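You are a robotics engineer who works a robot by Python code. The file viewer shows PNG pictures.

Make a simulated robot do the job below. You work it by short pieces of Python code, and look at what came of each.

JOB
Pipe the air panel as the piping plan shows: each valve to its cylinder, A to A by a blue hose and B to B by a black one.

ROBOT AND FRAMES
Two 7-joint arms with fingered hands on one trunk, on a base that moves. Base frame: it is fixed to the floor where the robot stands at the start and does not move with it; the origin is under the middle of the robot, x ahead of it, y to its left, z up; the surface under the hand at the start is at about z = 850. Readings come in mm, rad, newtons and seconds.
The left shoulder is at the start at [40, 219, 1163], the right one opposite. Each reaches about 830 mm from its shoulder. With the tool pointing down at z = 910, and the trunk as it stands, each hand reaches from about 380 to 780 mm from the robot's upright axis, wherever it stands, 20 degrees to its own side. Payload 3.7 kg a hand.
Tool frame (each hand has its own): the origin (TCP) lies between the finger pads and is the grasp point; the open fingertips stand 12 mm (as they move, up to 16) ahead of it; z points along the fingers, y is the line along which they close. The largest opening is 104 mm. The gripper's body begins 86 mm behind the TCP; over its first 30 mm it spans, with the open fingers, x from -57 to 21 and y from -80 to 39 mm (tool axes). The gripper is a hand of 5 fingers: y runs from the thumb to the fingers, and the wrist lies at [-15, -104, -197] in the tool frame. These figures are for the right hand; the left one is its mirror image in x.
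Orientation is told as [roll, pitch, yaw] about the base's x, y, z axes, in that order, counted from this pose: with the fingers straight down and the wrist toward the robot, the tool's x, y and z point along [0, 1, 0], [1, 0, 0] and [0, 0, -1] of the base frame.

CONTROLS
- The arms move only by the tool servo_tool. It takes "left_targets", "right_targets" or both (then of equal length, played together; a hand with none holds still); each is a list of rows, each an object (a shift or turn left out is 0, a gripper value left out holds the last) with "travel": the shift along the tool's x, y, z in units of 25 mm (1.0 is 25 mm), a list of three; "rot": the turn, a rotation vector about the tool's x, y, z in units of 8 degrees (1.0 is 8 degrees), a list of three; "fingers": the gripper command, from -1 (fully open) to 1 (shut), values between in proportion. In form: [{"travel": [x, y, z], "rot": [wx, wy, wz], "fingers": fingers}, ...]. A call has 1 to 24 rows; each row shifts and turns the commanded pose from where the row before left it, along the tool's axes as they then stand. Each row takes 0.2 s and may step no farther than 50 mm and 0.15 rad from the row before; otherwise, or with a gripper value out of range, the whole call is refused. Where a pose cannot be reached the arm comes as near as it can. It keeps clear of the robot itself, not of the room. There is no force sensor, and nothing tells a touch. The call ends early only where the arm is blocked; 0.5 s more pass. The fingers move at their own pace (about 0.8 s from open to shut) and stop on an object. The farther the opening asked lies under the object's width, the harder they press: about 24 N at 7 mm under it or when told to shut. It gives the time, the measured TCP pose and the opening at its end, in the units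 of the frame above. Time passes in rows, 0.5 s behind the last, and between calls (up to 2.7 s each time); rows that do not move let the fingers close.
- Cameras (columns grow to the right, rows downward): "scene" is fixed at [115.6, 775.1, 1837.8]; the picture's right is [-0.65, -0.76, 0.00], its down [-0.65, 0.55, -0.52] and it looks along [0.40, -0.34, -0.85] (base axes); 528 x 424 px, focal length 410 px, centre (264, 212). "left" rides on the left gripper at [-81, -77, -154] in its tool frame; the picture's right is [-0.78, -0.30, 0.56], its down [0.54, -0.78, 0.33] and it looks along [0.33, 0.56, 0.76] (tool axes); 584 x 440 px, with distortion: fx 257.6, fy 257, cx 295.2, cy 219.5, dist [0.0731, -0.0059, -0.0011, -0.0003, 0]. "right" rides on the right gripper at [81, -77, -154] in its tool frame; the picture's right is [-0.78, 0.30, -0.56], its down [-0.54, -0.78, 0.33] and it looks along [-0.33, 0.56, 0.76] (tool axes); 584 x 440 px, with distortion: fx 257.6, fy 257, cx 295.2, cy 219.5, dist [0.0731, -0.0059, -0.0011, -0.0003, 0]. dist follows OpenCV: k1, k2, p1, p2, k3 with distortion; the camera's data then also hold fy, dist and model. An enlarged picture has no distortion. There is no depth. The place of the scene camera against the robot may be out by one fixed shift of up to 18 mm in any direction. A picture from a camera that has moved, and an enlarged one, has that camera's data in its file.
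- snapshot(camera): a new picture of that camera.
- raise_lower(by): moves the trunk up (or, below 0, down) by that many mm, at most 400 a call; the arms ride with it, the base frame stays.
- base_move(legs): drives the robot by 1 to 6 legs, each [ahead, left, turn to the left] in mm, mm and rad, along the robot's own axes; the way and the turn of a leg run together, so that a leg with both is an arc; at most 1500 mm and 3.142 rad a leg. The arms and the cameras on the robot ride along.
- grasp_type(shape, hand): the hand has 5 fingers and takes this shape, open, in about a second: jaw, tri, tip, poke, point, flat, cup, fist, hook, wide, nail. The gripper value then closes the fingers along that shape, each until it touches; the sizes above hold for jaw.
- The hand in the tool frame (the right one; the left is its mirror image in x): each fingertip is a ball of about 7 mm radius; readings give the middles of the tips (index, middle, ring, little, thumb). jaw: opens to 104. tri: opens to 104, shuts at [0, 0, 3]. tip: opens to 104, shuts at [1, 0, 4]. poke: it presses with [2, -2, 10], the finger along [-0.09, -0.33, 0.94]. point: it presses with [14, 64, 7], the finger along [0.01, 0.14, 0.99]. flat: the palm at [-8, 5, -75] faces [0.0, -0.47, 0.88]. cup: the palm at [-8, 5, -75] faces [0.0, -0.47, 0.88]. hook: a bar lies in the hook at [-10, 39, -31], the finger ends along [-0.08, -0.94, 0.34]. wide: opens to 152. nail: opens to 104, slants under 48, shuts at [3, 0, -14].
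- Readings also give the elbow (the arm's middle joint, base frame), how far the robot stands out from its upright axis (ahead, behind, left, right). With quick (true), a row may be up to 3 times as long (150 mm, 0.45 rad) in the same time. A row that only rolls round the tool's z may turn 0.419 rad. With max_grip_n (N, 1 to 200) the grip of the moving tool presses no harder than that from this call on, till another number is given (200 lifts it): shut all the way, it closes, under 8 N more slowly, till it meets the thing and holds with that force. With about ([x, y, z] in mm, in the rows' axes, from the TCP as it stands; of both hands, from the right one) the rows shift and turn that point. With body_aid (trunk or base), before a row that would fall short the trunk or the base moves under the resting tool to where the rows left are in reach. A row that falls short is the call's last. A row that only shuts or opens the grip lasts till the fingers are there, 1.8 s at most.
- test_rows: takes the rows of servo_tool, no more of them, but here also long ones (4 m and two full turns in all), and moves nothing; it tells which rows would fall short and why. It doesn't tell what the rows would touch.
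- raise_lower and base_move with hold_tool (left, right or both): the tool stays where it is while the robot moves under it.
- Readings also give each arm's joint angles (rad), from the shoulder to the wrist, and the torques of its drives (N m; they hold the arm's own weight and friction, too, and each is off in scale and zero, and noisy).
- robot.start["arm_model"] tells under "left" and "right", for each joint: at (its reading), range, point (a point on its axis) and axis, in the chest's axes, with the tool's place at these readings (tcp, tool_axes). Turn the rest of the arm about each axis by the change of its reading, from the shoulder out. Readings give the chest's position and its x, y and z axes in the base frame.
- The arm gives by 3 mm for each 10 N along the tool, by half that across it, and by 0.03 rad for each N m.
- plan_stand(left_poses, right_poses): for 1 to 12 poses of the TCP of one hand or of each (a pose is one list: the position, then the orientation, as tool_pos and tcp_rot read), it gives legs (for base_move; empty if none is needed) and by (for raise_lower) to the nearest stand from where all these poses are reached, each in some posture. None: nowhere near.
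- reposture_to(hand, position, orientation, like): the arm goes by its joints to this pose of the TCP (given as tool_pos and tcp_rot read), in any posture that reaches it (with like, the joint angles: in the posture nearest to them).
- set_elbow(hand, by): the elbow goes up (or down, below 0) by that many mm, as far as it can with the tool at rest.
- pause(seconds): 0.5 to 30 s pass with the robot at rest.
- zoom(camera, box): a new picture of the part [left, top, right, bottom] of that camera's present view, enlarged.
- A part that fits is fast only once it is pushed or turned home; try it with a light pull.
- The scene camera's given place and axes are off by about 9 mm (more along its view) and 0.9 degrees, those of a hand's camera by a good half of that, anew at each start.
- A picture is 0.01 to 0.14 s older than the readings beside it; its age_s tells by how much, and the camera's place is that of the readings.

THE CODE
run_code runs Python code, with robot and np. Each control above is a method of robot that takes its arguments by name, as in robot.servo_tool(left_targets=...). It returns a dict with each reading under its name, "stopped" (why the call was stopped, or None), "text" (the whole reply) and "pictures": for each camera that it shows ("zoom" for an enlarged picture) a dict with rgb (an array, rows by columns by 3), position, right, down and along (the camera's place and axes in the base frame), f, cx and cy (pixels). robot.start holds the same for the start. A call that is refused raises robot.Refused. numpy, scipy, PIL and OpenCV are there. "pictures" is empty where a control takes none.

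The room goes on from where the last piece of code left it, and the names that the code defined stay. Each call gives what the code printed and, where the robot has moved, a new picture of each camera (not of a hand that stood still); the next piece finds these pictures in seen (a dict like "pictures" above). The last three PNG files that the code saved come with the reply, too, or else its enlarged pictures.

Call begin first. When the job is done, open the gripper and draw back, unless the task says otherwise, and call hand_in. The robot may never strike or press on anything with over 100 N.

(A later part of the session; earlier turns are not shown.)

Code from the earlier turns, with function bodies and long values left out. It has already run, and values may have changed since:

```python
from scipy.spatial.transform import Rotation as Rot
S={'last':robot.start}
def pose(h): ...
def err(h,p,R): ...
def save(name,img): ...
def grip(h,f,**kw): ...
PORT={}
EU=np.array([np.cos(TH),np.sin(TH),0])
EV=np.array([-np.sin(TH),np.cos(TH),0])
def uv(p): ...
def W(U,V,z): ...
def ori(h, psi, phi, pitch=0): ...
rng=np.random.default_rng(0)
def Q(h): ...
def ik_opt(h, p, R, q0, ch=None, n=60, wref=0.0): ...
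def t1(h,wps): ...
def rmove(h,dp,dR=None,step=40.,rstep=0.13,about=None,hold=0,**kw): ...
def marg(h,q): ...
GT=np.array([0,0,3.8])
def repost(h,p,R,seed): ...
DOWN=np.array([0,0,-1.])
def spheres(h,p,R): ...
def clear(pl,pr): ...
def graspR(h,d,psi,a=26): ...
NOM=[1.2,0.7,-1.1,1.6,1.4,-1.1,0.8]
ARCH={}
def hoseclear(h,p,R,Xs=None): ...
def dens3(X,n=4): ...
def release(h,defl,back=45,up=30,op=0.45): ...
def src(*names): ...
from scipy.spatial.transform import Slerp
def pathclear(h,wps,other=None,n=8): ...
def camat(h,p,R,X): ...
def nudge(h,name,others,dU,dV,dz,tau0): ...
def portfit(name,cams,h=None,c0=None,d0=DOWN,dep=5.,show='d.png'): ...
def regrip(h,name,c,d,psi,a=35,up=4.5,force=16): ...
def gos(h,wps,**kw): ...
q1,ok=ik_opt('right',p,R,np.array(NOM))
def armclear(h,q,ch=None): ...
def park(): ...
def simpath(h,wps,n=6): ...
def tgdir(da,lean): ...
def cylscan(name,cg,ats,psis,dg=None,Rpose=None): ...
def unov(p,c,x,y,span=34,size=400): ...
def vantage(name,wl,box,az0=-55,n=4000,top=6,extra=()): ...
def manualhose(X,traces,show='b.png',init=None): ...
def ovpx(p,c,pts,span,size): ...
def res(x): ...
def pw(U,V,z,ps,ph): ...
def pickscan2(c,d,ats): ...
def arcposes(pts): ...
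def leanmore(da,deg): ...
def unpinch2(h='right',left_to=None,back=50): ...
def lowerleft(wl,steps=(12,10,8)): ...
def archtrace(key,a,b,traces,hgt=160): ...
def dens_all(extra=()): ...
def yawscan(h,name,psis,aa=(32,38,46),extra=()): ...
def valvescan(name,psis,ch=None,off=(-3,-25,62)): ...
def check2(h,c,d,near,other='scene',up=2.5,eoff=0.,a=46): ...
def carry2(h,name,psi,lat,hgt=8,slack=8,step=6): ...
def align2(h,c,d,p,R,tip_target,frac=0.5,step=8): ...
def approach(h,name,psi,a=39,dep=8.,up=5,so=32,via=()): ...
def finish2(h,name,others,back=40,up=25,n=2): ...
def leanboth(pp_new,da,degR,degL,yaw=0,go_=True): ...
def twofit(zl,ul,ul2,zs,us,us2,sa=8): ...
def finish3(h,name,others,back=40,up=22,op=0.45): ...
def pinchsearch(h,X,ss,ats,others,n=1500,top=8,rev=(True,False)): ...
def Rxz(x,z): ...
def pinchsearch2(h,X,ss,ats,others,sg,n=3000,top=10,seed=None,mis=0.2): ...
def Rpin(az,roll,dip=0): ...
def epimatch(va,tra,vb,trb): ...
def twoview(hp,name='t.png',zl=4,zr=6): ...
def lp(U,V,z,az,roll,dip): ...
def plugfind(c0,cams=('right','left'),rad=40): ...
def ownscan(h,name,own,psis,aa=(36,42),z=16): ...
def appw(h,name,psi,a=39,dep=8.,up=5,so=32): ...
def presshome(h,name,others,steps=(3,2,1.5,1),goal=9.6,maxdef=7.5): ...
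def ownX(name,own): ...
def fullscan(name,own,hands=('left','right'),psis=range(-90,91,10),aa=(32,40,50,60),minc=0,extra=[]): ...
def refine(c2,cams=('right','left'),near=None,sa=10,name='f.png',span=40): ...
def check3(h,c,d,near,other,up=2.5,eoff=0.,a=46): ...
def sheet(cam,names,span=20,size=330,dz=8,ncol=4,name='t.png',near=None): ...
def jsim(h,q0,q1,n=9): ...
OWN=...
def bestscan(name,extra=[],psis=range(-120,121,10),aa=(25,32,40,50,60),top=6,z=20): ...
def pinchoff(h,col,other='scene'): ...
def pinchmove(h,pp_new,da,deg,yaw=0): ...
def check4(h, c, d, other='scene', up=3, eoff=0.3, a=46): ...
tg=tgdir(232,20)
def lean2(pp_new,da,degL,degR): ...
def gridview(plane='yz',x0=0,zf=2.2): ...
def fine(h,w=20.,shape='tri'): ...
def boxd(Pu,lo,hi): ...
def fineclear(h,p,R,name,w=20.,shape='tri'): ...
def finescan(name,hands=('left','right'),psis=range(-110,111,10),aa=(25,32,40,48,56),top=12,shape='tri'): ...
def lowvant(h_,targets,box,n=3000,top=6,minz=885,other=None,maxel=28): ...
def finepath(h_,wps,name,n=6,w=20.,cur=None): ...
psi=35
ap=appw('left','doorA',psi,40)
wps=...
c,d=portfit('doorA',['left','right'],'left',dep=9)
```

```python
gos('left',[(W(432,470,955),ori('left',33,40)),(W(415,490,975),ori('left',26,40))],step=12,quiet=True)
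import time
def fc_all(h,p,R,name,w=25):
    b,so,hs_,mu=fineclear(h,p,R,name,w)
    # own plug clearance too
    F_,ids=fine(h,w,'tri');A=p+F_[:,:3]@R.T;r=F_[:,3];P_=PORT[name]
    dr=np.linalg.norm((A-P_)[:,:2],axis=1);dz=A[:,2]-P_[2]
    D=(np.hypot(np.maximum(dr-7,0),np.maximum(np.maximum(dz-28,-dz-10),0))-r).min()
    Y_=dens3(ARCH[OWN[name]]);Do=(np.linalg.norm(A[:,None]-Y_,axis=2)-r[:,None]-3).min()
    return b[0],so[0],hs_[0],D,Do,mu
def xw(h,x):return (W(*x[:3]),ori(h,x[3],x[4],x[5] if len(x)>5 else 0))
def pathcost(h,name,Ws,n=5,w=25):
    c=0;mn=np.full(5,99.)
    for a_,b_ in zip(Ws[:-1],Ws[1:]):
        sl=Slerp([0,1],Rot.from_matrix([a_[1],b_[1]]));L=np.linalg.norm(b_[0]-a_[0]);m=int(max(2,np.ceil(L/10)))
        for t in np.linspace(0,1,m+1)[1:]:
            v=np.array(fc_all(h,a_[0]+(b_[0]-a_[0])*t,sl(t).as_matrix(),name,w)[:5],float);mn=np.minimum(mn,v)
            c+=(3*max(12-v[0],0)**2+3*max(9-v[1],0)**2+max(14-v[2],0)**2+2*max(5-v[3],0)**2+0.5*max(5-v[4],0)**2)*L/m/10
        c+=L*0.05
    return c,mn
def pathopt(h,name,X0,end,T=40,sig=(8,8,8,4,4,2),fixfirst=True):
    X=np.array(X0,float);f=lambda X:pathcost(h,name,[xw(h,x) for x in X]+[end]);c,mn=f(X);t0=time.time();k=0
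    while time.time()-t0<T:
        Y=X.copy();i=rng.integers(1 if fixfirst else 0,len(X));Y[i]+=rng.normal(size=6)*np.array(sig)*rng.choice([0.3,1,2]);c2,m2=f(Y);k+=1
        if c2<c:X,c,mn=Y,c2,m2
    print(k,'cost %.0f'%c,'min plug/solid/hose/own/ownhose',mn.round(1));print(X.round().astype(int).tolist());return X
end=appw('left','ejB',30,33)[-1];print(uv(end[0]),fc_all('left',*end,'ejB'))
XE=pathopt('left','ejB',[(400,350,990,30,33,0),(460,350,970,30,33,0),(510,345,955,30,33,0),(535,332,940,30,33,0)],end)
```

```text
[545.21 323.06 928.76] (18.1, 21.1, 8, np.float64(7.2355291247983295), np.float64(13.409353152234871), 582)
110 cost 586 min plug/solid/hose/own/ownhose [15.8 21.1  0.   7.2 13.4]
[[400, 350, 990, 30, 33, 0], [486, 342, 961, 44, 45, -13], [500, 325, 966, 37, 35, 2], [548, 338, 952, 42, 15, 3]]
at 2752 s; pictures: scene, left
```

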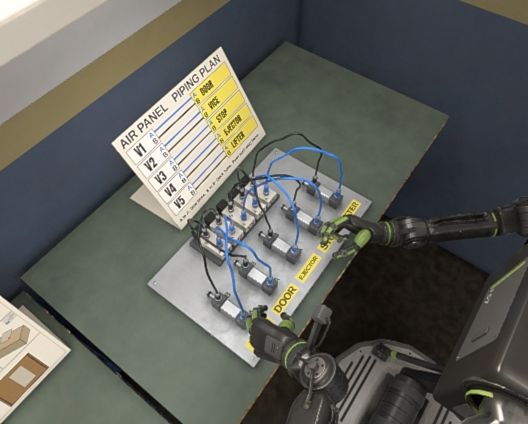

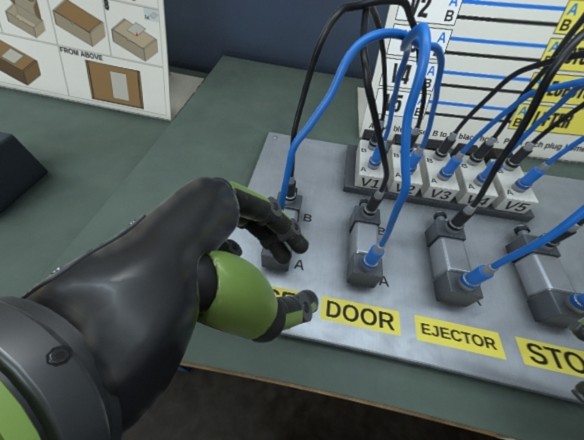

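```python
from scipy.spatial import cKDTree
_FC={}
def prep(h,name,w=25):
    F_,ids=fine(h,w,'tri');oth=np.vstack([dens3(x) for k,x in ARCH.items() if k!=OWN[name]]);own=dens3(ARCH[OWN[name]])
    names=list(PORT);_FC.update(h=h,name=name,F=F_,ids=ids,T=cKDTree(oth),To=cKDTree(own),P=np.array([PORT[k] for k in names if k!=name]))
    print(len(F_),len(oth))
BOX=[([620,183,850],[712,433,902]),([712,190,850],[738,426,917])]+[([462,V_-18,850],[600,V_+18,895]) for V_ in(518,413,307,202,97)]
def fcs(ps,Rs):
    F_=_FC['F'];r=F_[:,3];A=ps[:,None]+np.einsum('nij,kj->nki',Rs,F_[:,:3]);n,k=A.shape[:2];Af=A.reshape(-1,3);rf_=np.tile(r,n)
    hs=(_FC['T'].query(Af)[0]-rf_-3).reshape(n,k).min(1);ho=(_FC['To'].query(Af)[0]-rf_-3).reshape(n,k).min(1)
    low=Af[:,2]-rf_<970;L=Af[low];rl=rf_[low]
    def full(v):
        o=np.full(n*k,99.);o[low]=v;return o.reshape(n,k).min(1)
    P=_FC['P'];dr=np.linalg.norm(L[:,None,:2]-P[None,:,:2],axis=2);dz=L[:,2,None]-P[:,2]
    D=np.minimum(np.hypot(np.maximum(dr-7,0),np.maximum(np.maximum(dz-21,-dz-10),0)),np.hypot(np.maximum(dr-5,0),np.maximum(np.maximum(dz-32,-dz),0))).min(1,initial=200)-rl
    P_=PORT[_FC['name']];dr=np.linalg.norm((L-P_)[:,:2],axis=1);dz=L[:,2]-P_[2];Do=np.hypot(np.maximum(dr-7,0),np.maximum(np.maximum(dz-28,-dz-10),0))-rl
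    Au=np.c_[L@EU,L@EV,L[:,2]];sol=Au[:,2]-858
    for a_,b_ in BOX:sol=np.minimum(sol,boxd(Au,np.array(a_),np.array(b_)))
    return np.c_[full(D),full(sol-rl),hs,full(Do),ho]
def samp(Ws,ds=8):
    ps=[];Rs=[];wt=[]
    for a_,b_ in zip(Ws[:-1],Ws[1:]):
        rv=Rot.from_matrix(a_[1].T@b_[1]).as_rotvec();L=np.linalg.norm(b_[0]-a_[0])+150*np.linalg.norm(rv);m=int(max(2,np.ceil(L/ds)));t=np.linspace(0,1,m+1)[1:]
        ps.append(a_[0]+(b_[0]-a_[0])*t[:,None]);Rs.append(a_[1]@Rot.from_rotvec(rv*t[:,None]).as_matrix());wt+= [L/m]*m
    return np.vstack(ps),np.vstack(Rs),np.array(wt)
def pathcost(h,name,Ws):
    ps,Rs,wt=samp(Ws);v=fcs(ps,Rs);c=(np.maximum(np.array([12,9,14,5,5])-v,0)**2@np.array([3,3,1,2,0.5]))@wt/10+0.08*wt.sum()
    return c,v.min(0)
prep('left','ejB')
XE=pathopt('left','ejB',[(400,350,990,30,33,0),(460,345,965,36,38,0),(505,335,950,35,35,0),(535,330,938,32,33,0)],end,T=60)
```

```text
120 576
3041 cost 55 min plug/solid/hose/own/ownhose [18.1 21.1  8.4  7.2 13.2]
[[400, 350, 990, 30, 33, 0], [434, 348, 992, 33, 26, -4], [509, 341, 995, 35, 21, -6], [540, 335, 951, 36, 22, -7]]
at 2752 s; pictures: none, as the robot has not moved
```

```python
WE=[xw('left',x) for x in XE]+[end]
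wps=[(W(395,430,990),ori('left',26,36))]+WE
print(t1('left',wps));print(simpath('left',wps));print(pathclear('left',wps))
res=lowvant('right',['ejB'],([380,60,930,-40,60,-40],[520,260,1010,50,95,10]),n=3000,other=WE)
```

```text
every row is in reach
[(-1.0, 196, 276, [243, 789, 1172]), (-1.0, 184, 202, [314, 688, 1152]), (0.19, 160, 202, [330, 658, 1165]), (0.24, 114, 207, [341, 633, 1183]), (0.34, 80, 205, [340, 618, 1161]), (0.49, 53, 208, [324, 655, 1137])]
[(131, 42), (55, 43), (55, 26), (59, 11), (61, -7), (59, -7)]
[406. 179. 934. -38.  70. -39.] [('ejB', 367, 13, 28)] hoses 58 marg 0.48 [-0.5  0.3 -0.2  2.   0.5  0.2  0.5] ([421, 225], [-83, 22, 949])
[405. 198. 934. -27.  76. -29.] [('ejB', 373, 14, 35)] hoses 56 marg 0.53 [-0.1  0.9 -0.8  2.   1.4  0.6  0.3] ([404, 204], [39, -129, 1025])
[410. 221. 933. -36.  64. -33.] [('ejB', 348, 17, 20)] hoses 53 marg 0.40 [-0.5  0.1 -0.2  2.1 -0.4 -0.   1.2] ([421, 226], [-88, 87, 938])
[393. 192. 933. -14.  65. -36.] [('ejB', 386, 14, 36)] hoses 57 marg 0.50 [ 0.1  1.1 -0.9  2.   1.3  0.6  0.2] ([403, 201], [58, -156, 1065])
[411. 164. 943. -21.  84. -21.] [('ejB', 394, 14, 34)] hoses 31 marg 0.64 [ 0.1  1.1 -0.9  1.9  1.1  0.7  0.9] ([400, 191], [64, -154, 1063])
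[419. 174. 977. -34.  86. -34.] [('ejB', 383, 16, 39)] hoses 33 marg 0.56 [ 0.   1.  -0.8  2.   1.2  0.8  0.4] ([400, 188], [52, -136, 1035])
at 2752 s; pictures: scene
```

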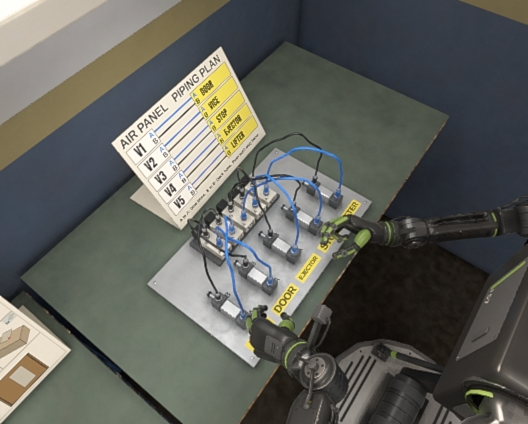

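```python
wr=[(W(400,185,948),ori('right',-20,80,-25))]
print(t1('right',wr),simpath('right',wr),pathclear('right',wr))
gos('right',wr,step=20,quiet=True)
wps=[(W(405,430,975),ori('left',22,34)),(W(412,352,985),ori('left',28,28,-3))]+WE[1:]
print(t1('left',wps));print(simpath('left',wps));print(pathclear('left',wps));print(pathcost('left','ejB',[pose('left')]+wps))
sheet('right',['ejB','ejA','doorB','doorA'])
```

```text
every row is in reach [(0.55, 164, 300, [-9, -104, 1003])] [(189, 29)]
every row is in reach
[(0.07, 187, 323, [239, 793, 1178]), (0.1, 174, 243, [322, 679, 1167]), (0.23, 161, 237, [331, 657, 1172]), (0.25, 115, 242, [341, 632, 1188]), (0.35, 80, 265, [341, 618, 1166]), (0.5, 53, 269, [325, 654, 1142])]
[(214, 39), (140, 30), (137, 26), (136, 11), (125, -7), (125, -7)]
(np.float64(68.00466198111363), array([18.1 , 21.07,  8.42,  7.24, 13.22]))
at 2754 s; pictures: scene, right, t.png
```

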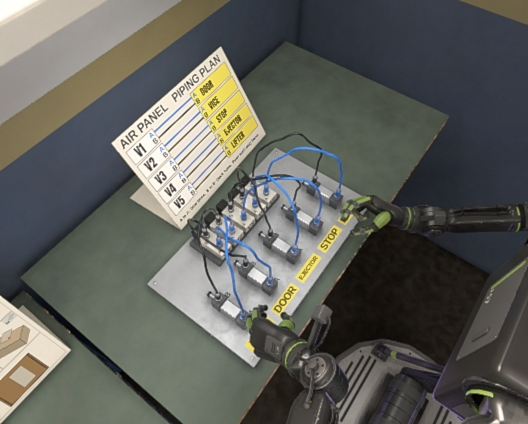

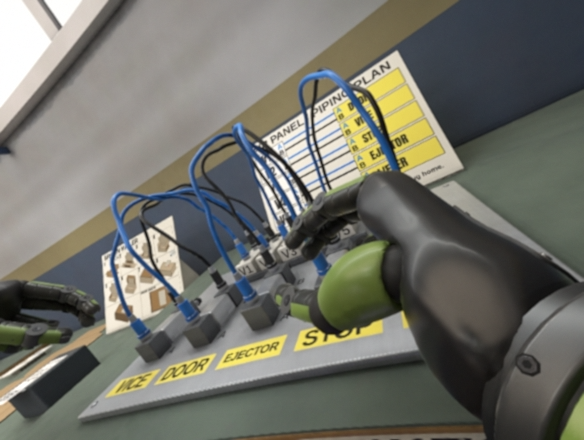

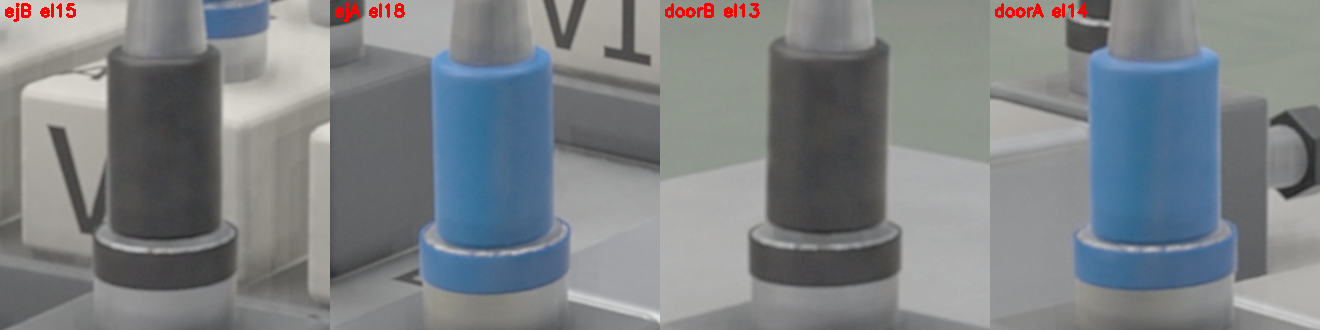

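```python
gos('left',wps[:3],step=15,rstep=0.06,quiet=True);print(Q('left'),err('left',*wps[2]))
gos('left',wps[3:4],step=10,rstep=0.05);print(armclear('left',Q('left')))
r=robot.snapshot(camera='right');save('r.png',r['pictures']['right']['rgb'])
```

```text
[ 1.41  0.39 -1.68  2.2   0.55 -1.79  2.47] (array([-0.55, -0.11, -0.67]), array([-0.21,  0.27,  0.18]))
left at [416.3 450.  995.6] err [-0.17 -0.48 -0.36] [ 0.08 -0.08 -0.11] w 24.7
([180, 115], [345, 630, 1188])
at 2760 s; pictures: scene, left, r.png
```

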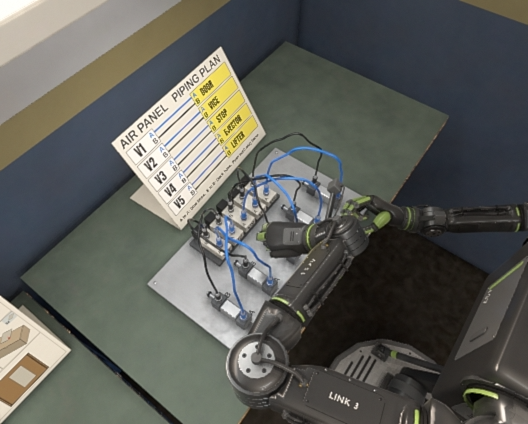

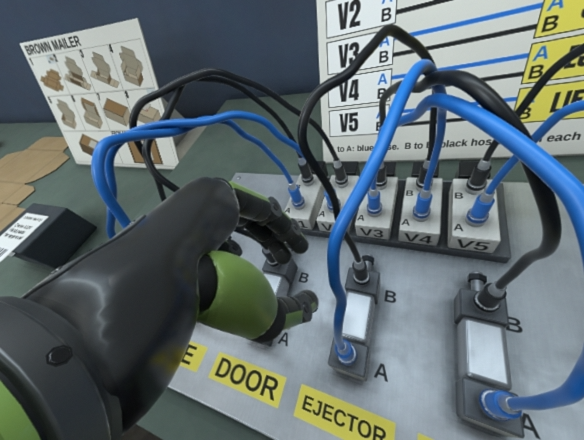

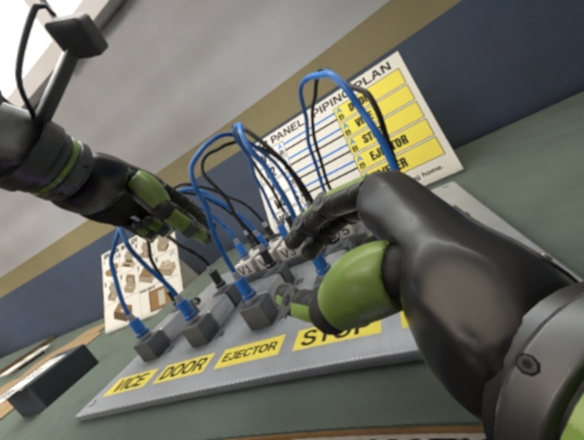

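```python
gos('left',wps[4:],step=8,rstep=0.04);print(armclear('left',Q('left')))
c,d=portfit('ejB',['left','right'],'left',dep=9)
r=robot.snapshot(camera='right');save('r.png',r['pictures']['right']['rgb'])
```

```text
left at [455.8 439.9 927.5] err [-0.1   0.5   1.26] [-0.28  0.05  0.06] w 24.7
([183, 54], [328, 652, 1143])
ejB depth 9.0 tilt [-1.7 -0.7] [0.22, 0.38]
at 2763 s; pictures: scene, left, d.png, r.png
```

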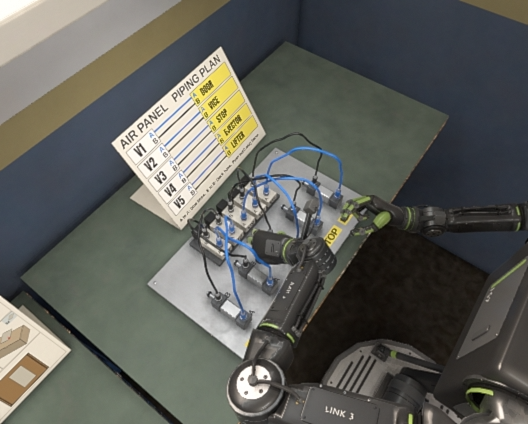

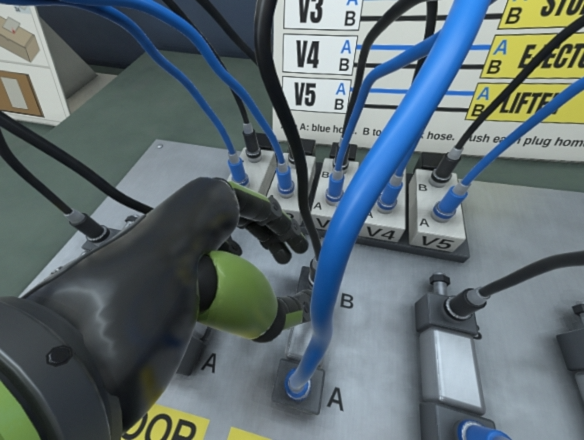

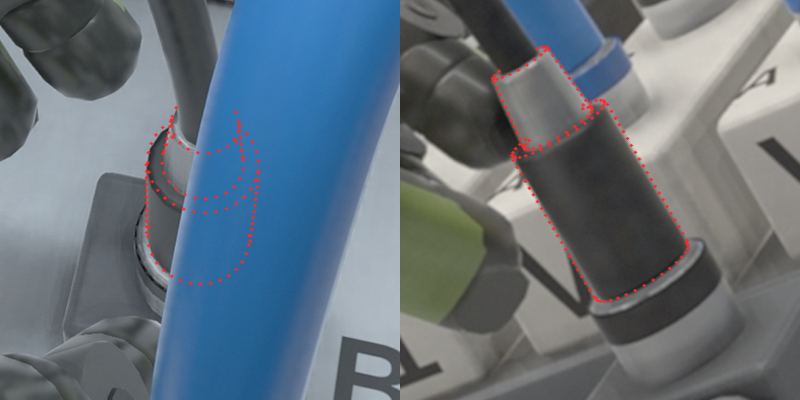

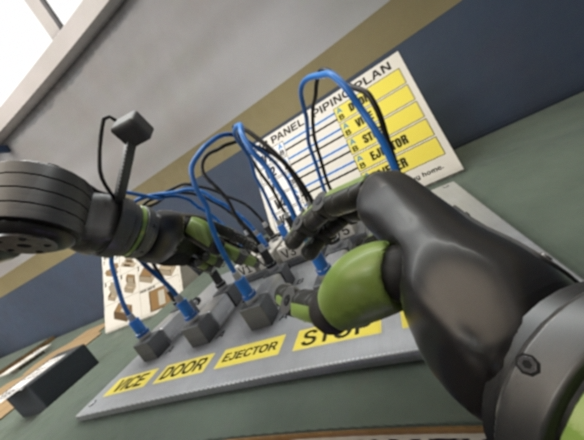

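```python
regrip('left','ejB',c,d,30,34,up=5,force=17)
presshome('left','ejB',['right'],steps=(3,2.5,2),goal=9.9,maxdef=8)
sheet('right',['ejB','ejA','doorB','doorA'])
```

```text
off [ 0.   0.5 -0.2]
index [12.4 -1.9 20.8] r 12.5
middle [ 5.9 11.2 11.5] r 12.6
ring [-33.3  48.6  59.7] r 58.9
little [-40.5  58.6  56.5] r 71.2
thumb [-9.  -5.1 16.6] r 10.3
(-0.0, -0.0, 3) defl 2.7 depth 9.2 tilt [-2.2 -4.6] a 31 c [4.2 1.  7.1] [0.42, 0.31] 6.0 F [-4.  3. -3.]
(-0.7, -1.4, 2.5) defl 4.9 depth 9.2 tilt [-3.5 -4.4] a 32 c [4.1 1.1 6.6] [0.42, 0.3] 5.9 F [  1.  -2. -11.]
(-1.1, -1.4, 2) defl 6.6 depth 9.3 tilt [-3.  -4.1] a 32 c [3.9 1.7 6.3] [0.41, 0.3] 6.3 F [-5. -1. -9.]
at 2769 s; pictures: scene, left, m.png, t.png
```

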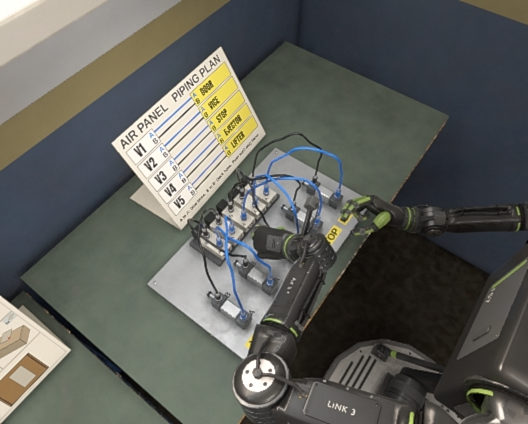

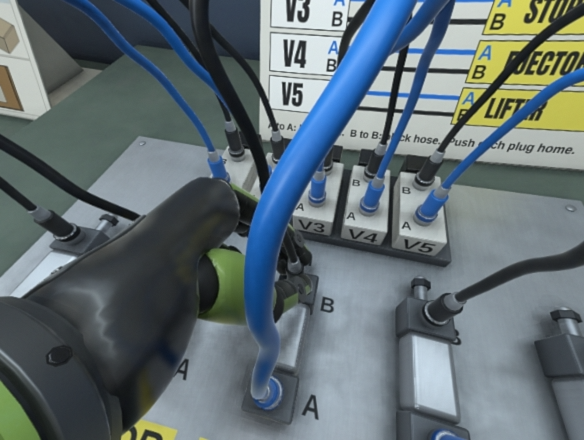

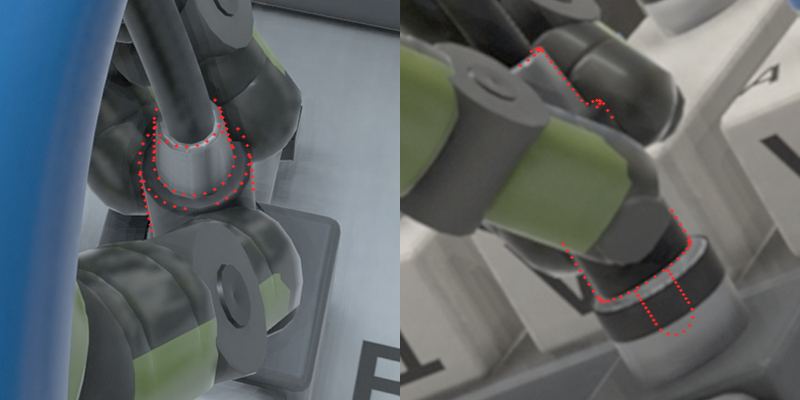

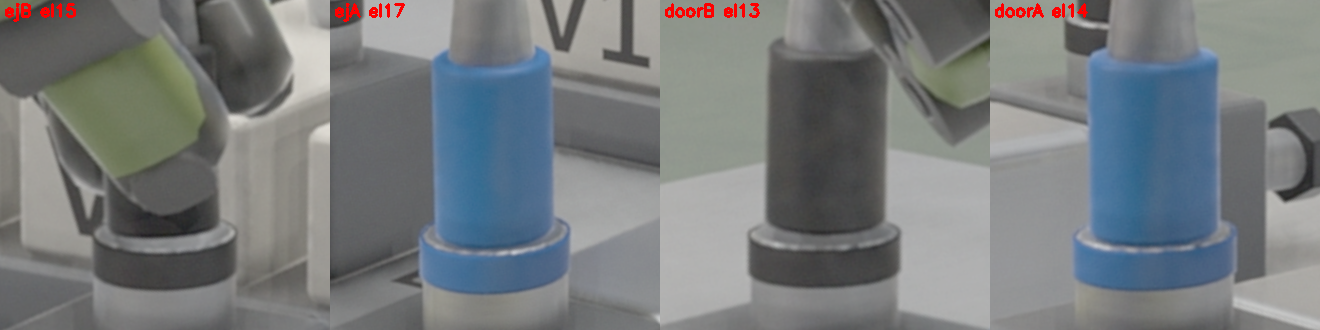

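```python
presshome('left','ejB',['right'],steps=(0.7,1,1,1),goal=9.9,maxdef=9.5)
sheet('right',['ejB','ejA','doorB','doorA'])
```

```text
(-1.0, -1.3, 0.7) defl 6.5 depth 9.3 tilt [-2.7 -3.6] a 33 c [3.7 1.6 6. ] [0.42, 0.3] 6.2 F [ -2.  -4. -10.]
(-0.9, -1.1, 1) defl 7.4 depth 9.5 tilt [-2.7 -3.1] a 33 c [3.9 1.9 6.2] [0.41, 0.29] 6.3 F [ -2.  -6. -13.]
(-0.8, -1.0, 1) defl 7.0 depth 9.7 tilt [-1.9 -2.8] a 33 c [3.9 2.  6. ] [0.4, 0.29] 6.4 F [ -4.  -6. -13.]
(-0.6, -0.9, 1) defl 9.4 depth 9.9 tilt [-2.6 -1.5] a 35 c [3.8 2.1 5.6] [0.4, 0.29] 6.5 F [ -3.  -7. -15.]
at 2771 s; pictures: scene, m.png, t.png
```

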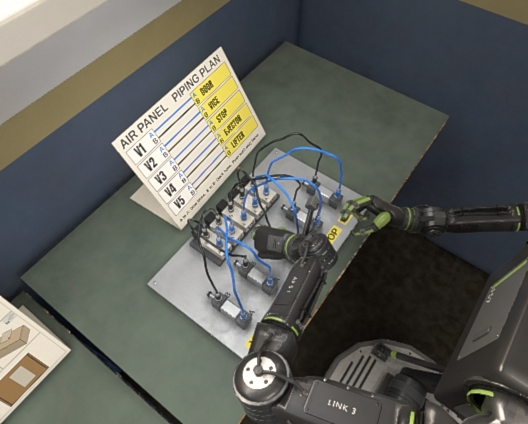

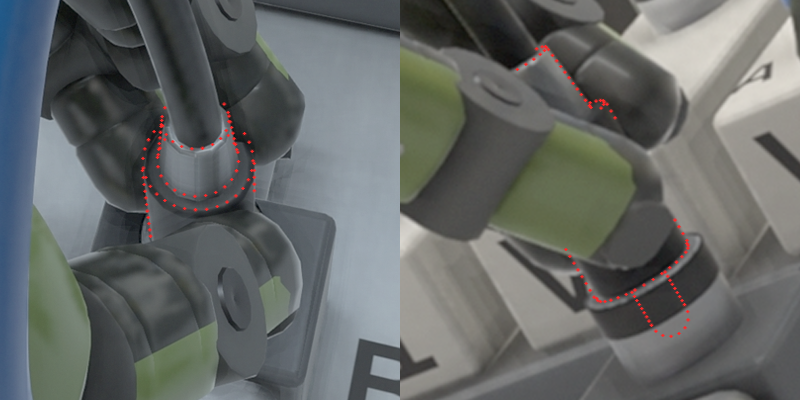

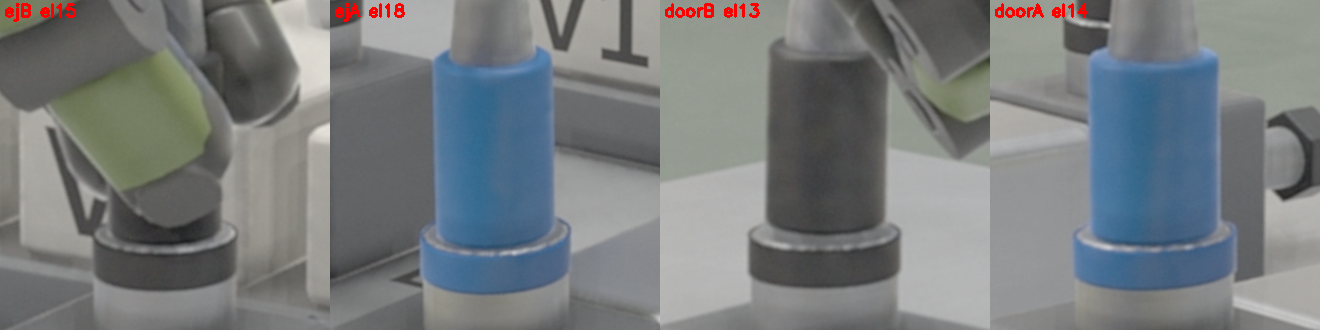

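```python
nudge('left','ejB',['right'],2.0,4,-5.5,S['tau0'])
rmove('left',[0,0,max(0,S['defl']-4)],step=4);grip('left',0.5,max_grip_n=10)
back=[wps[5],wps[4],wps[3]]
print(pathcost('left','ejB',[pose('left')]+back))
gos('left',back,step=8,rstep=0.04)
sheet('right',['ejB','ejA','doorB','doorA'])
```

```text
(2.0, 4, -5.5) defl 4.4 depth 9.8 tilt [-0.5 -1.2] a 33 c [4.  2.3 6.2] [0.41, 0.31] 6.2 F [-7.  1. -4.]
(np.float64(70.74641778499348), array([15.51, 10.25,  8.42,  3.22, 12.93]))
left at [415.9 450.3 994. ] err [ 0.23 -0.78  1.24] [-0.14  0.27 -0.21] w 25.6
at 2778 s; pictures: scene, left, m.png, t.png
```

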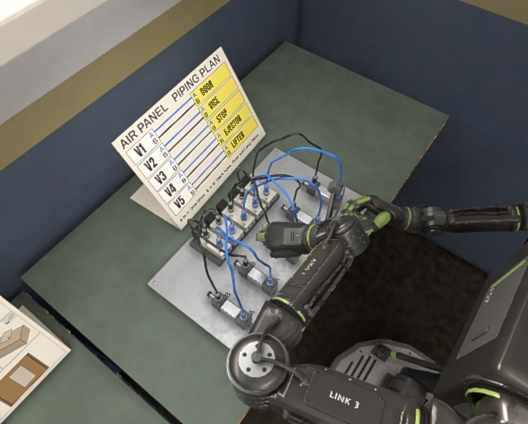

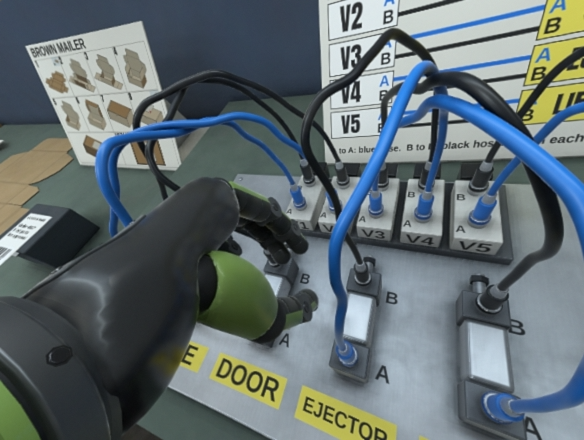

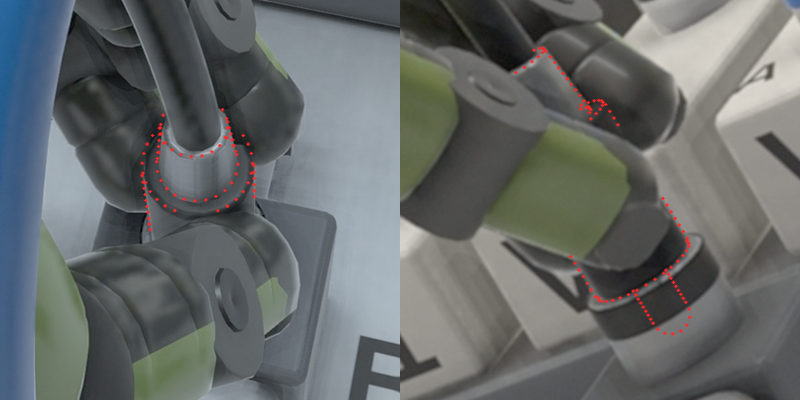

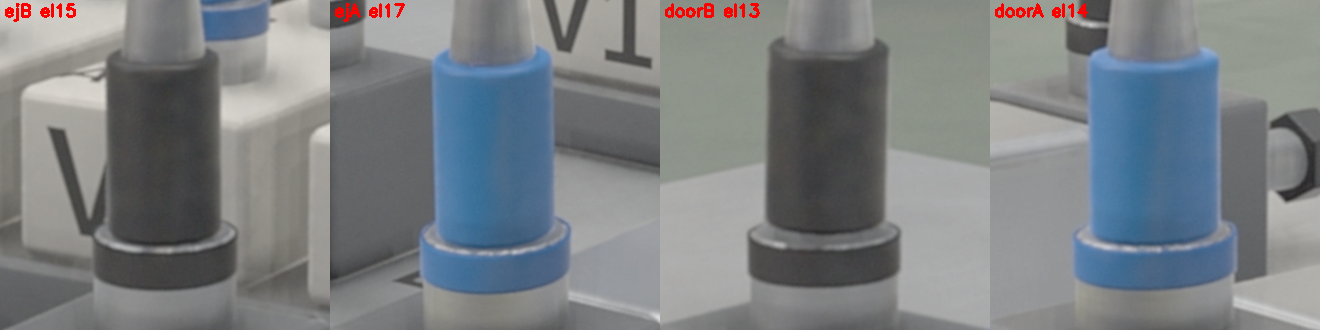

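```python
gos('left',[wps[2],wps[1],wps[0],(W(415,500,985),ori('left',20,42))],step=15,rstep=0.06,quiet=True)
prep('right','doorB')
endD=appw('right','doorB',-33,32)[-1];print(uv(endD[0]),fcs(endD[0][None],endD[1][None]))
XD=pathopt('right','doorB',[(400,365,990,-30,30,0),(440,368,992,-33,26,-4),(509,378,995,-35,21,-6),(540,385,951,-36,22,-7)],endD,T=60)
WD=[xw('right',x) for x in XD]+[endD]
res=lowvant('left',['doorB'],([380,480,930,-50,55,-40],[560,700,1020,40,95,10]),n=3000,other=WD)
```

```text
120 584
[544.42 397.57 928.63] [[17.91 21.12  3.73  7.2  16.03]]
4533 cost 117 min plug/solid/hose/own/ownhose [17.9 21.1  3.7  5.3  4.9]
[[400, 365, 990, -30, 30, 0], [458, 379, 1000, -32, 24, -2], [535, 396, 994, -32, 23, -3], [560, 418, 944, -35, 26, -4]]
[551. 580. 934. -28.  58. -34.] [('doorB', 346, 18, 29)] hoses 43 marg 0.38 [ 0.8  0.5 -0.3  0.4  2.1 -1.6 -1.1] ([228, 192], [258, 697, 1055])
[474. 614. 941.  23.  63. -35.] [('doorB', 363, 17, 26)] hoses 77 marg 0.74 [-0.1  1.1 -0.5  1.8  1.1  0.5  0.7] ([426, 231], [41, 831, 1078])
[523. 552. 947.  21.  67. -31.] [('doorB', 302, 23, 23)] hoses 26 marg 0.84 [ 0.2  1.  -0.7  1.7  1.   0.4  0.8] ([405, 156], [96, 805, 1048])
[437. 577. 953.  20.  65. -38.] [('doorB', 377, 17, 40)] hoses 52 marg 0.64 [-0.1  1.2 -0.7  1.9  1.1  0.6  0.6] ([426, 234], [43, 840, 1095])
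[515. 595. 935.  -4.  64. -30.] [('doorB', 358, 18, 11)] hoses 65 marg 0.84 [ 0.2  0.5  0.1  1.3  2.  -1.1 -0.7] ([336, 220], [118, 706, 966])
[438. 545. 976.  33.  81. -35.] [('doorB', 365, 18, 39)] hoses 31 marg 0.60 [-0.   1.1 -0.8  1.9  1.3  0.8  0.5] ([426, 210], [51, 824, 1066])
at 2783 s; pictures: scene, left
```

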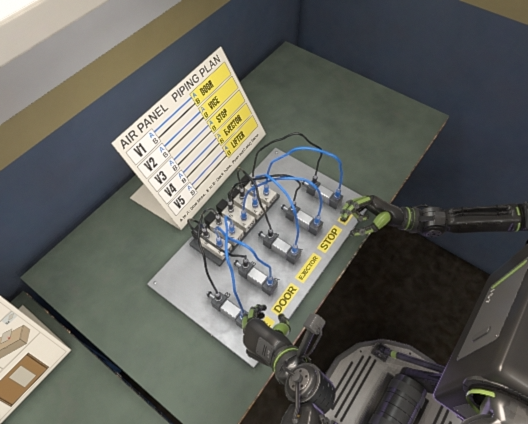

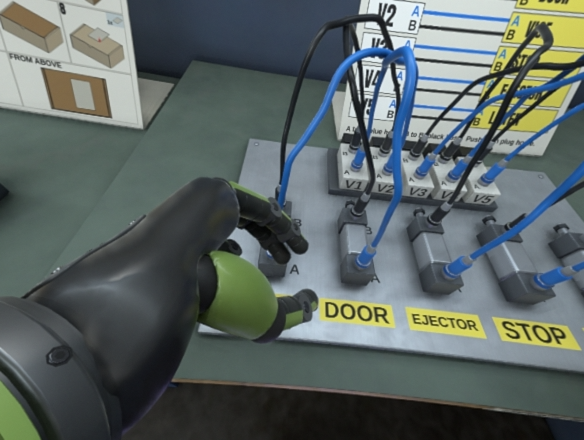

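```python
Xs=np.vstack([dens3(x) for x in dens_all()])
def vis(h_,w,nm):
    u,o,D=camat(h_,*w,PORT[nm]);v=o-uv(PORT[nm]);el=np.degrees(np.arctan2(v[2],np.hypot(v[0],v[1])));cam=W(*o);t_=(PORT[nm]+[0,0,1]-cam)/D
    rel_=Xs-cam;al=rel_@t_;m=(al>20)&(al<D-22);occ=np.linalg.norm(rel_[m]-al[m,None]*t_,axis=1).min() if m.any() else 99
    return nm,u.round().tolist(),np.round(o).tolist(),int(D),int(el),int(occ)
for x in [(470,590,945,0,58,-15),(470,590,945,-10,60,-20),(500,600,940,-15,60,-20),(520,590,940,-25,58,-25),(450,590,945,5,62,-20),(450,570,945,-5,62,-15),(480,580,940,-15,66,-15)]:
    w=xw('left',x);A,r=spheres('left',*w)
    print(x,vis('left',w,'doorB'),'minz %.0f'%(A[:,2]-r).min(),'hose',hoseclear('left',*w).min(),'hands',min(clear(w,o)[0] for o in WD),simpath('left',[(W(430,570,985),ori('left',10,50,-8)),w])[-1])
wr=[(W(395,250,985),ori('right',-20,62,-15)),(W(400,320,995),ori('right',-27,42,-5))]+WD
print(t1('right',wr));print(simpath('right',wr));print(Q('right'))
```

```text
(470, 590, 945, 0, 58, -15) ('doorB', [378.0, 233.0], [357.0, 678.0, 1070.0], 370, 26, 5) minz 923 hose 53 hands 133 (0.09, 225, 499, [68, 829, 1077])
(470, 590, 945, -10, 60, -20) ('doorB', [351.0, 230.0], [365.0, 703.0, 1057.0], 379, 23, 4) minz 923 hose 53 hands 133 (0.21, 229, 499, [92, 815, 1061])
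(500, 600, 940, -15, 60, -20) ('doorB', [362.0, 232.0], [406.0, 721.0, 1052.0], 374, 23, 20) minz 918 hose 65 hands 142 (0.39, 227, 502, [144, 808, 1076])
(520, 590, 940, -25, 58, -25) ('doorB', [351.0, 235.0], [436.0, 726.0, 1044.0], 363, 22, 32) minz 921 hose 60 hands 133 (0.49, 219, 502, [197, 778, 1075])
(450, 590, 945, 5, 62, -20) ('doorB', [372.0, 242.0], [320.0, 677.0, 1054.0], 384, 23, 15) minz 921 hose 58 hands 137 (0.05, 235, 497, [22, 798, 1030])
(450, 570, 945, -5, 62, -15) ('doorB', [341.0, 223.0], [347.0, 677.0, 1064.0], 373, 25, 8) minz 919 hose 40 hands 119 (0.1, 220, 494, [66, 822, 1065])
(480, 580, 940, -15, 66, -15) ('doorB', [334.0, 226.0], [402.0, 712.0, 1052.0], 368, 23, 17) minz 911 hose 42 hands 124 (0.4, 220, 498, [140, 812, 1079])
every row is in reach
[(0.14, 196, 308, [-38, 16, 939]), (0.07, 211, 180, [30, 177, 920]), (0.05, 212, 113, [72, 236, 939]), (0.05, 167, 109, [149, 236, 959]), (0.05, 95, 115, [204, 234, 988]), (0.05, 46, 118, [201, 235, 986]), (0.06, 49, 123, [173, 210, 960])]
[-0.29  0.79 -0.39  1.95  0.54  0.37  1.15]
at 2783 s; pictures: scene
```

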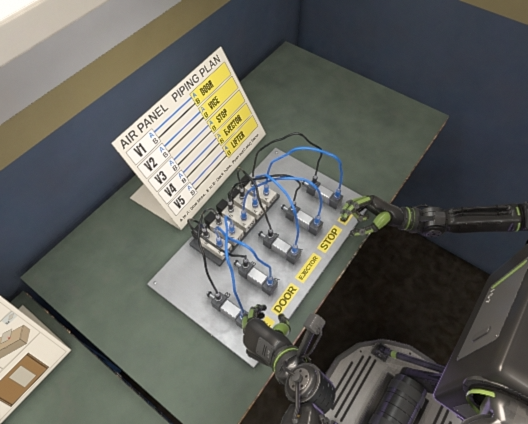

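```python
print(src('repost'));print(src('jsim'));print(NOM)
wl=[(W(440,580,985),ori('left',5,48,-6)),xw('left',(520,590,942,-25,58,-25))]
print(t1('left',wl),simpath('left',wl),pathclear('left',wl))
gos('left',wl,step=20,rstep=0.08)
sheet('left',['doorB','viceB','V1A','V1B'])
q=np.array(NOM)
for w in WD[::-1]:
    q,ok=ik_opt('right',*w,q);print(ok,q.round(2),'%.2f'%marg('right',q),armclear('right',q))
```

```text
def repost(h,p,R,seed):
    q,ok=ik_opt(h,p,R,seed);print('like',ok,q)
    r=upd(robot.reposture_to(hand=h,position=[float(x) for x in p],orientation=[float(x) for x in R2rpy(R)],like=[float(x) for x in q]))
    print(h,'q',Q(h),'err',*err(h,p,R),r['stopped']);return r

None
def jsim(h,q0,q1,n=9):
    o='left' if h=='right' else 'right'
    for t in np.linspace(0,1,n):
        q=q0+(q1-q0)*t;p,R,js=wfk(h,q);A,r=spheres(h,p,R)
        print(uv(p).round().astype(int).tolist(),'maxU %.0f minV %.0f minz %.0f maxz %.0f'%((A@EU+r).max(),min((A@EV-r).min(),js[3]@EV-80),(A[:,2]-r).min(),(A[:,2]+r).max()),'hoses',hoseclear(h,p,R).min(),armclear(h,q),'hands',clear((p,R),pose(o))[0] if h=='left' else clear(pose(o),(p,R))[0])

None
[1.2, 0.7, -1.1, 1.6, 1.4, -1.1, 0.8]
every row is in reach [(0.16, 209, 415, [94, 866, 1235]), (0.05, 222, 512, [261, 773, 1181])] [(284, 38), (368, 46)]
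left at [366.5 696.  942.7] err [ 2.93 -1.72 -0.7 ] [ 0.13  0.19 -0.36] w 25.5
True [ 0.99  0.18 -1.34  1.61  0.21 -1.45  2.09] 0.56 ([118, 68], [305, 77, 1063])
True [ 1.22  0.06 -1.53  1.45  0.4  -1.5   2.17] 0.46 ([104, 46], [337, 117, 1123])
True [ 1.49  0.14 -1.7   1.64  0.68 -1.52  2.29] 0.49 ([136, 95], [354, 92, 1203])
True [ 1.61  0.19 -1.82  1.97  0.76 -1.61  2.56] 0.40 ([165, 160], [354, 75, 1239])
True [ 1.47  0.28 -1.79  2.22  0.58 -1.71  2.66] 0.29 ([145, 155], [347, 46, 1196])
at 2787 s; pictures: scene, left, t.png
```

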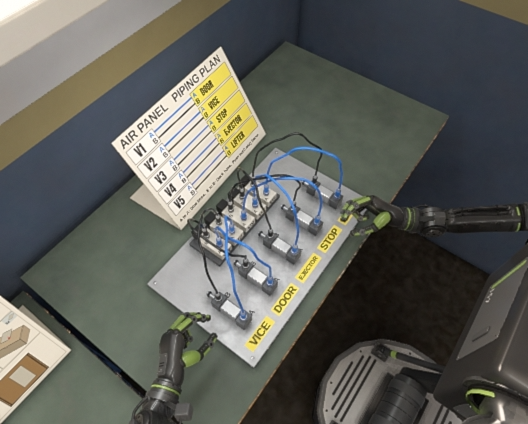

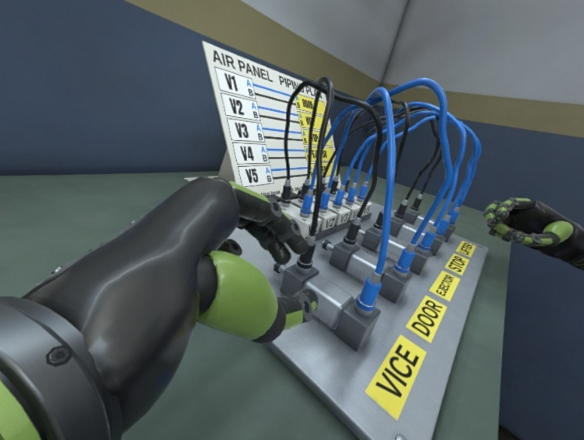

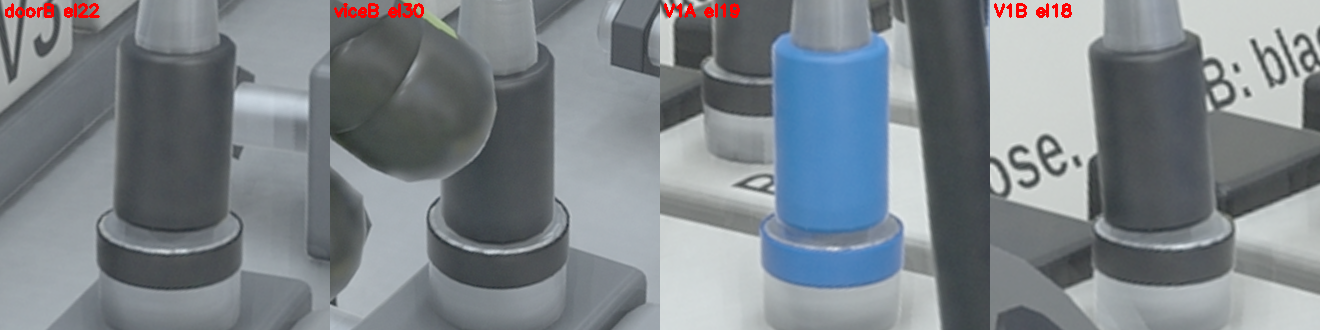

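```python
wr=[(W(395,190,1060),ori('right',-6,78,-18)),(W(410,190,1230),ori('right',0,72,-10))]
print(t1('right',wr),simpath('right',wr),pathclear('right',wr))
gos('right',wr,step=30,quiet=True);print(Q('right'))
tg=(W(440,270,1240),ori('right',-12,35))
q1,ok=ik_opt('right',*tg,np.array(NOM));print(ok,q1.round(2),marg('right',q1));jsim('right',Q('right'),q1)
```

```text
right hand would fall short: row 2 (row 2: joint 3, 7 at its end (1 is at the shoulder); short by 22.0 mm and 0.035 rad; another posture of the arm reaches the last pose; with body_aid the robot looks for a place from which the ro [(0.3, 183, 449, [45, -177, 1107]), (-1.0, 187, 433, [91, -195, 1274])] [(393, 46), (405, 52)]
Traceback (most recent call last):
  File "code630", line 3, in <module>
    gos('right',wr,step=30,quiet=True);print(Q('right'))
    ~~~^^^^^^^^^^^^^^^^^^^^^^^^^^^^^^^
  File "code186", line 3, in gos
    if 'every row' not in tx:raise RuntimeError(tx)
                             ^^^^^^^^^^^^^^^^^^^^^^
RuntimeError: right hand would fall short: row 2 (row 2: joint 3, 7 at its end (1 is at the shoulder); short by 22.0 mm and 0.035 rad; another posture of the arm reaches the last pose; with body_aid the robot looks for a place from which the ro
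at 2787 s; pictures: scene
```

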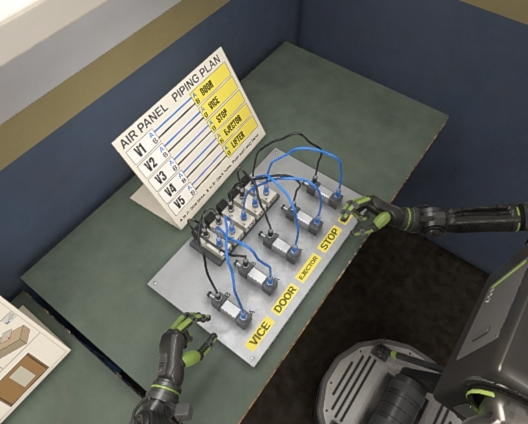

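```python
for x in [(410,215,1200,0,75,-10),(410,200,1180,-5,78,-18),(410,150,1200,0,80,-20),(400,100,1180,0,75,-20),(410,215,1160,-10,75,-20)]:
    wr=[(W(395,200,1060),ori('right',-6,78,-18)),xw('right',x)]
    print(x,t1('right',wr)[:80],simpath('right',wr),pathclear('right',wr))
```

```text
(410, 215, 1200, 0, 75, -10) every row is in reach [(0.29, 180, 444, [46, -172, 1096]), (0.17, 181, 418, [102, -195, 1202])] [(390, 48), (395, 54)]
(410, 200, 1180, -5, 78, -18) every row is in reach [(0.29, 180, 444, [46, -172, 1096]), (0.16, 181, 428, [76, -190, 1151])] [(390, 48), (395, 54)]
(410, 150, 1200, 0, 80, -20) every row is in reach [(0.29, 180, 444, [46, -172, 1096]), (0.27, 183, 446, [60, -202, 1226])] [(390, 48), (395, 54)]
(400, 100, 1180, 0, 75, -20) every row is in reach [(0.29, 180, 444, [46, -172, 1096]), (0.28, 188, 452, [68, -177, 1353])] [(390, 48), (395, 54)]
(410, 215, 1160, -10, 75, -20) every row is in reach [(0.29, 180, 444, [46, -172, 1096]), (0.08, 182, 411, [70, -152, 1063])] [(390, 48), (395, 54)]
at 2787 s; pictures: scene
```

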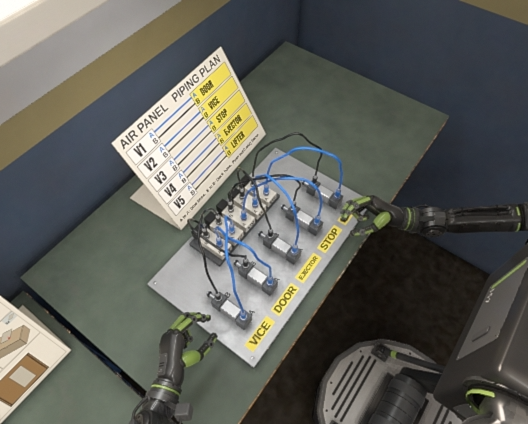

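```python
wr=[(W(395,200,1060),ori('right',-6,78,-18)),xw('right',(410,180,1200,0,78,-16))]
gos('right',wr,step=30,quiet=True);print(Q('right').round(2))
tg=(W(440,270,1240),ori('right',-12,35))
q1,ok=ik_opt('right',*tg,np.array(NOM));print(ok,q1.round(2),marg('right',q1));jsim('right',Q('right'),q1)
```

```text
[ 0.77  1.51 -0.89  2.25  0.29  0.18  2.4 ]
True [ 1.96  0.84 -1.41  2.17  1.35 -1.29  1.85] 0.34110090381194613
[412, 176, 1200] maxU 465 minV -280 minz 1137 maxz 1321 hoses 110 ([416, 212], [74, -200, 1215]) hands 466
[446, 180, 1223] maxU 494 minV -276 minz 1154 maxz 1339 hoses 113 ([409, 205], [96, -196, 1203]) hands 469
[472, 189, 1239] maxU 515 minV -269 minz 1174 maxz 1359 hoses 120 ([398, 202], [123, -189, 1198]) hands 469
[489, 203, 1250] maxU 529 minV -261 minz 1197 maxz 1381 hoses 127 ([385, 207], [150, -181, 1201]) hands 462
[497, 222, 1255] maxU 534 minV -250 minz 1216 maxz 1403 hoses 135 ([370, 220], [178, -170, 1211]) hands 449
[494, 243, 1256] maxU 531 minV -237 minz 1221 maxz 1423 hoses 141 ([357, 238], [203, -157, 1230]) hands 434
[483, 260, 1252] maxU 521 minV -222 minz 1225 maxz 1439 hoses 143 ([347, 263], [224, -142, 1255]) hands 419
[464, 270, 1246] maxU 506 minV -206 minz 1228 maxz 1451 hoses 150 ([344, 290], [239, -126, 1285]) hands 410
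[440, 270, 1240] maxU 485 minV -188 minz 1224 maxz 1455 hoses 162 ([350, 316], [247, -108, 1321]) hands 411
at 2789 s; pictures: scene, right
```

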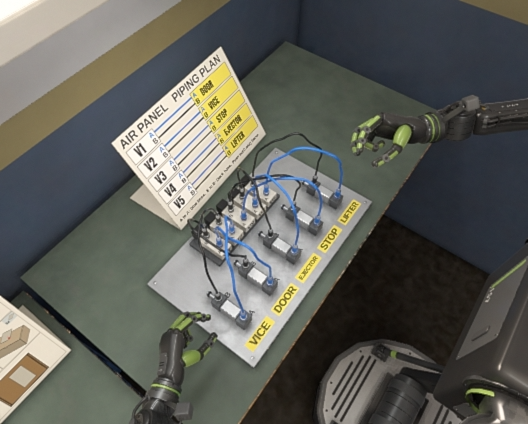

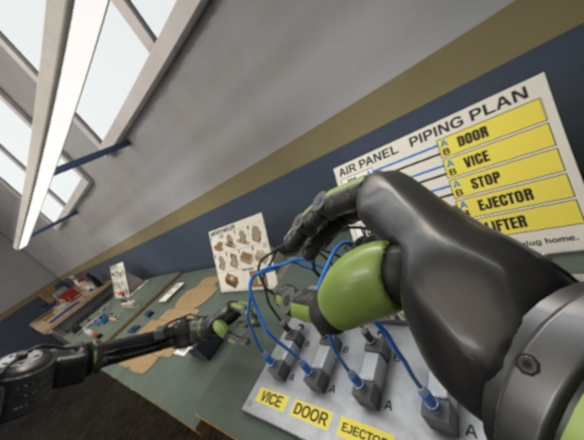

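```python
repost('right',*tg,np.array(NOM))
grip('right',0.5,max_grip_n=10)
for psi in (-24,-28,-32,-36):
    for a in (26,30,34):
        R=graspR('right',DOWN,psi,a);e=appw('right','doorB',psi,a)[-1];print(psi,a,fcs(np.array([e[0],PORT['doorB']+[0,0,16]-R@GT,PORT['doorB']+[0,0,9]-R@GT]),np.array([R,R,R]))[:,[0,2]].round().astype(int).tolist())
XD=pathopt('right','doorB',[(450,370,1170,-25,25,0),(460,378,1060,-30,24,-2),(500,382,1000,-32,23,-3),(535,392,958,-33,24,-4)],endD,T=60)
WD=[xw('right',x) for x in XD]+[endD]
print(t1('right',WD),simpath('right',WD),pathclear('right',WD))
```

```text
like True [ 1.96  0.84 -1.41  2.17  1.35 -1.29  1.85]
right q [ 1.92  0.84 -1.35  2.17  1.35 -1.33  1.84] err [-0.18 -0.55 -0.3 ] [0.16 0.   0.11] None
-24 26 [[19, 0], [23, 2], [19, 3]]
-24 30 [[15, 0], [21, 3], [18, 3]]
-24 34 [[11, -7], [17, 3], [13, 3]]
-28 26 [[21, 5], [23, 8], [19, 4]]
-28 30 [[18, 3], [21, 9], [17, 6]]
-28 34 [[15, -3], [19, 9], [16, 10]]
-32 26 [[20, 11], [23, 7], [19, 3]]
-32 30 [[19, 6], [21, 9], [17, 5]]
-32 34 [[18, 0], [19, 11], [15, 10]]
-36 26 [[19, 12], [24, 7], [20, 4]]
-36 30 [[18, 8], [21, 8], [17, 4]]
-36 34 [[17, 3], [19, 8], [15, 7]]
3335 cost 120 min plug/solid/hose/own/ownhose [17.9 21.1  3.7  4.2  7.1]
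[[450, 370, 1170, -25, 25, 0], [492, 387, 1083, -26, 25, 0], [530, 401, 1006, -28, 26, 1], [560, 422, 942, -38, 28, 2]]
every row is in reach [(0.34, 265, 250, [329, 33, 1338]), (0.43, 188, 249, [348, 54, 1288]), (0.55, 110, 256, [357, 78, 1241]), (0.44, 43, 262, [357, 124, 1195]), (0.44, 47, 266, [354, 83, 1188])] [(292, 105), (216, 39), (168, 12), (129, -16), (129, -14)]
at 2792 s; pictures: scene, right
```

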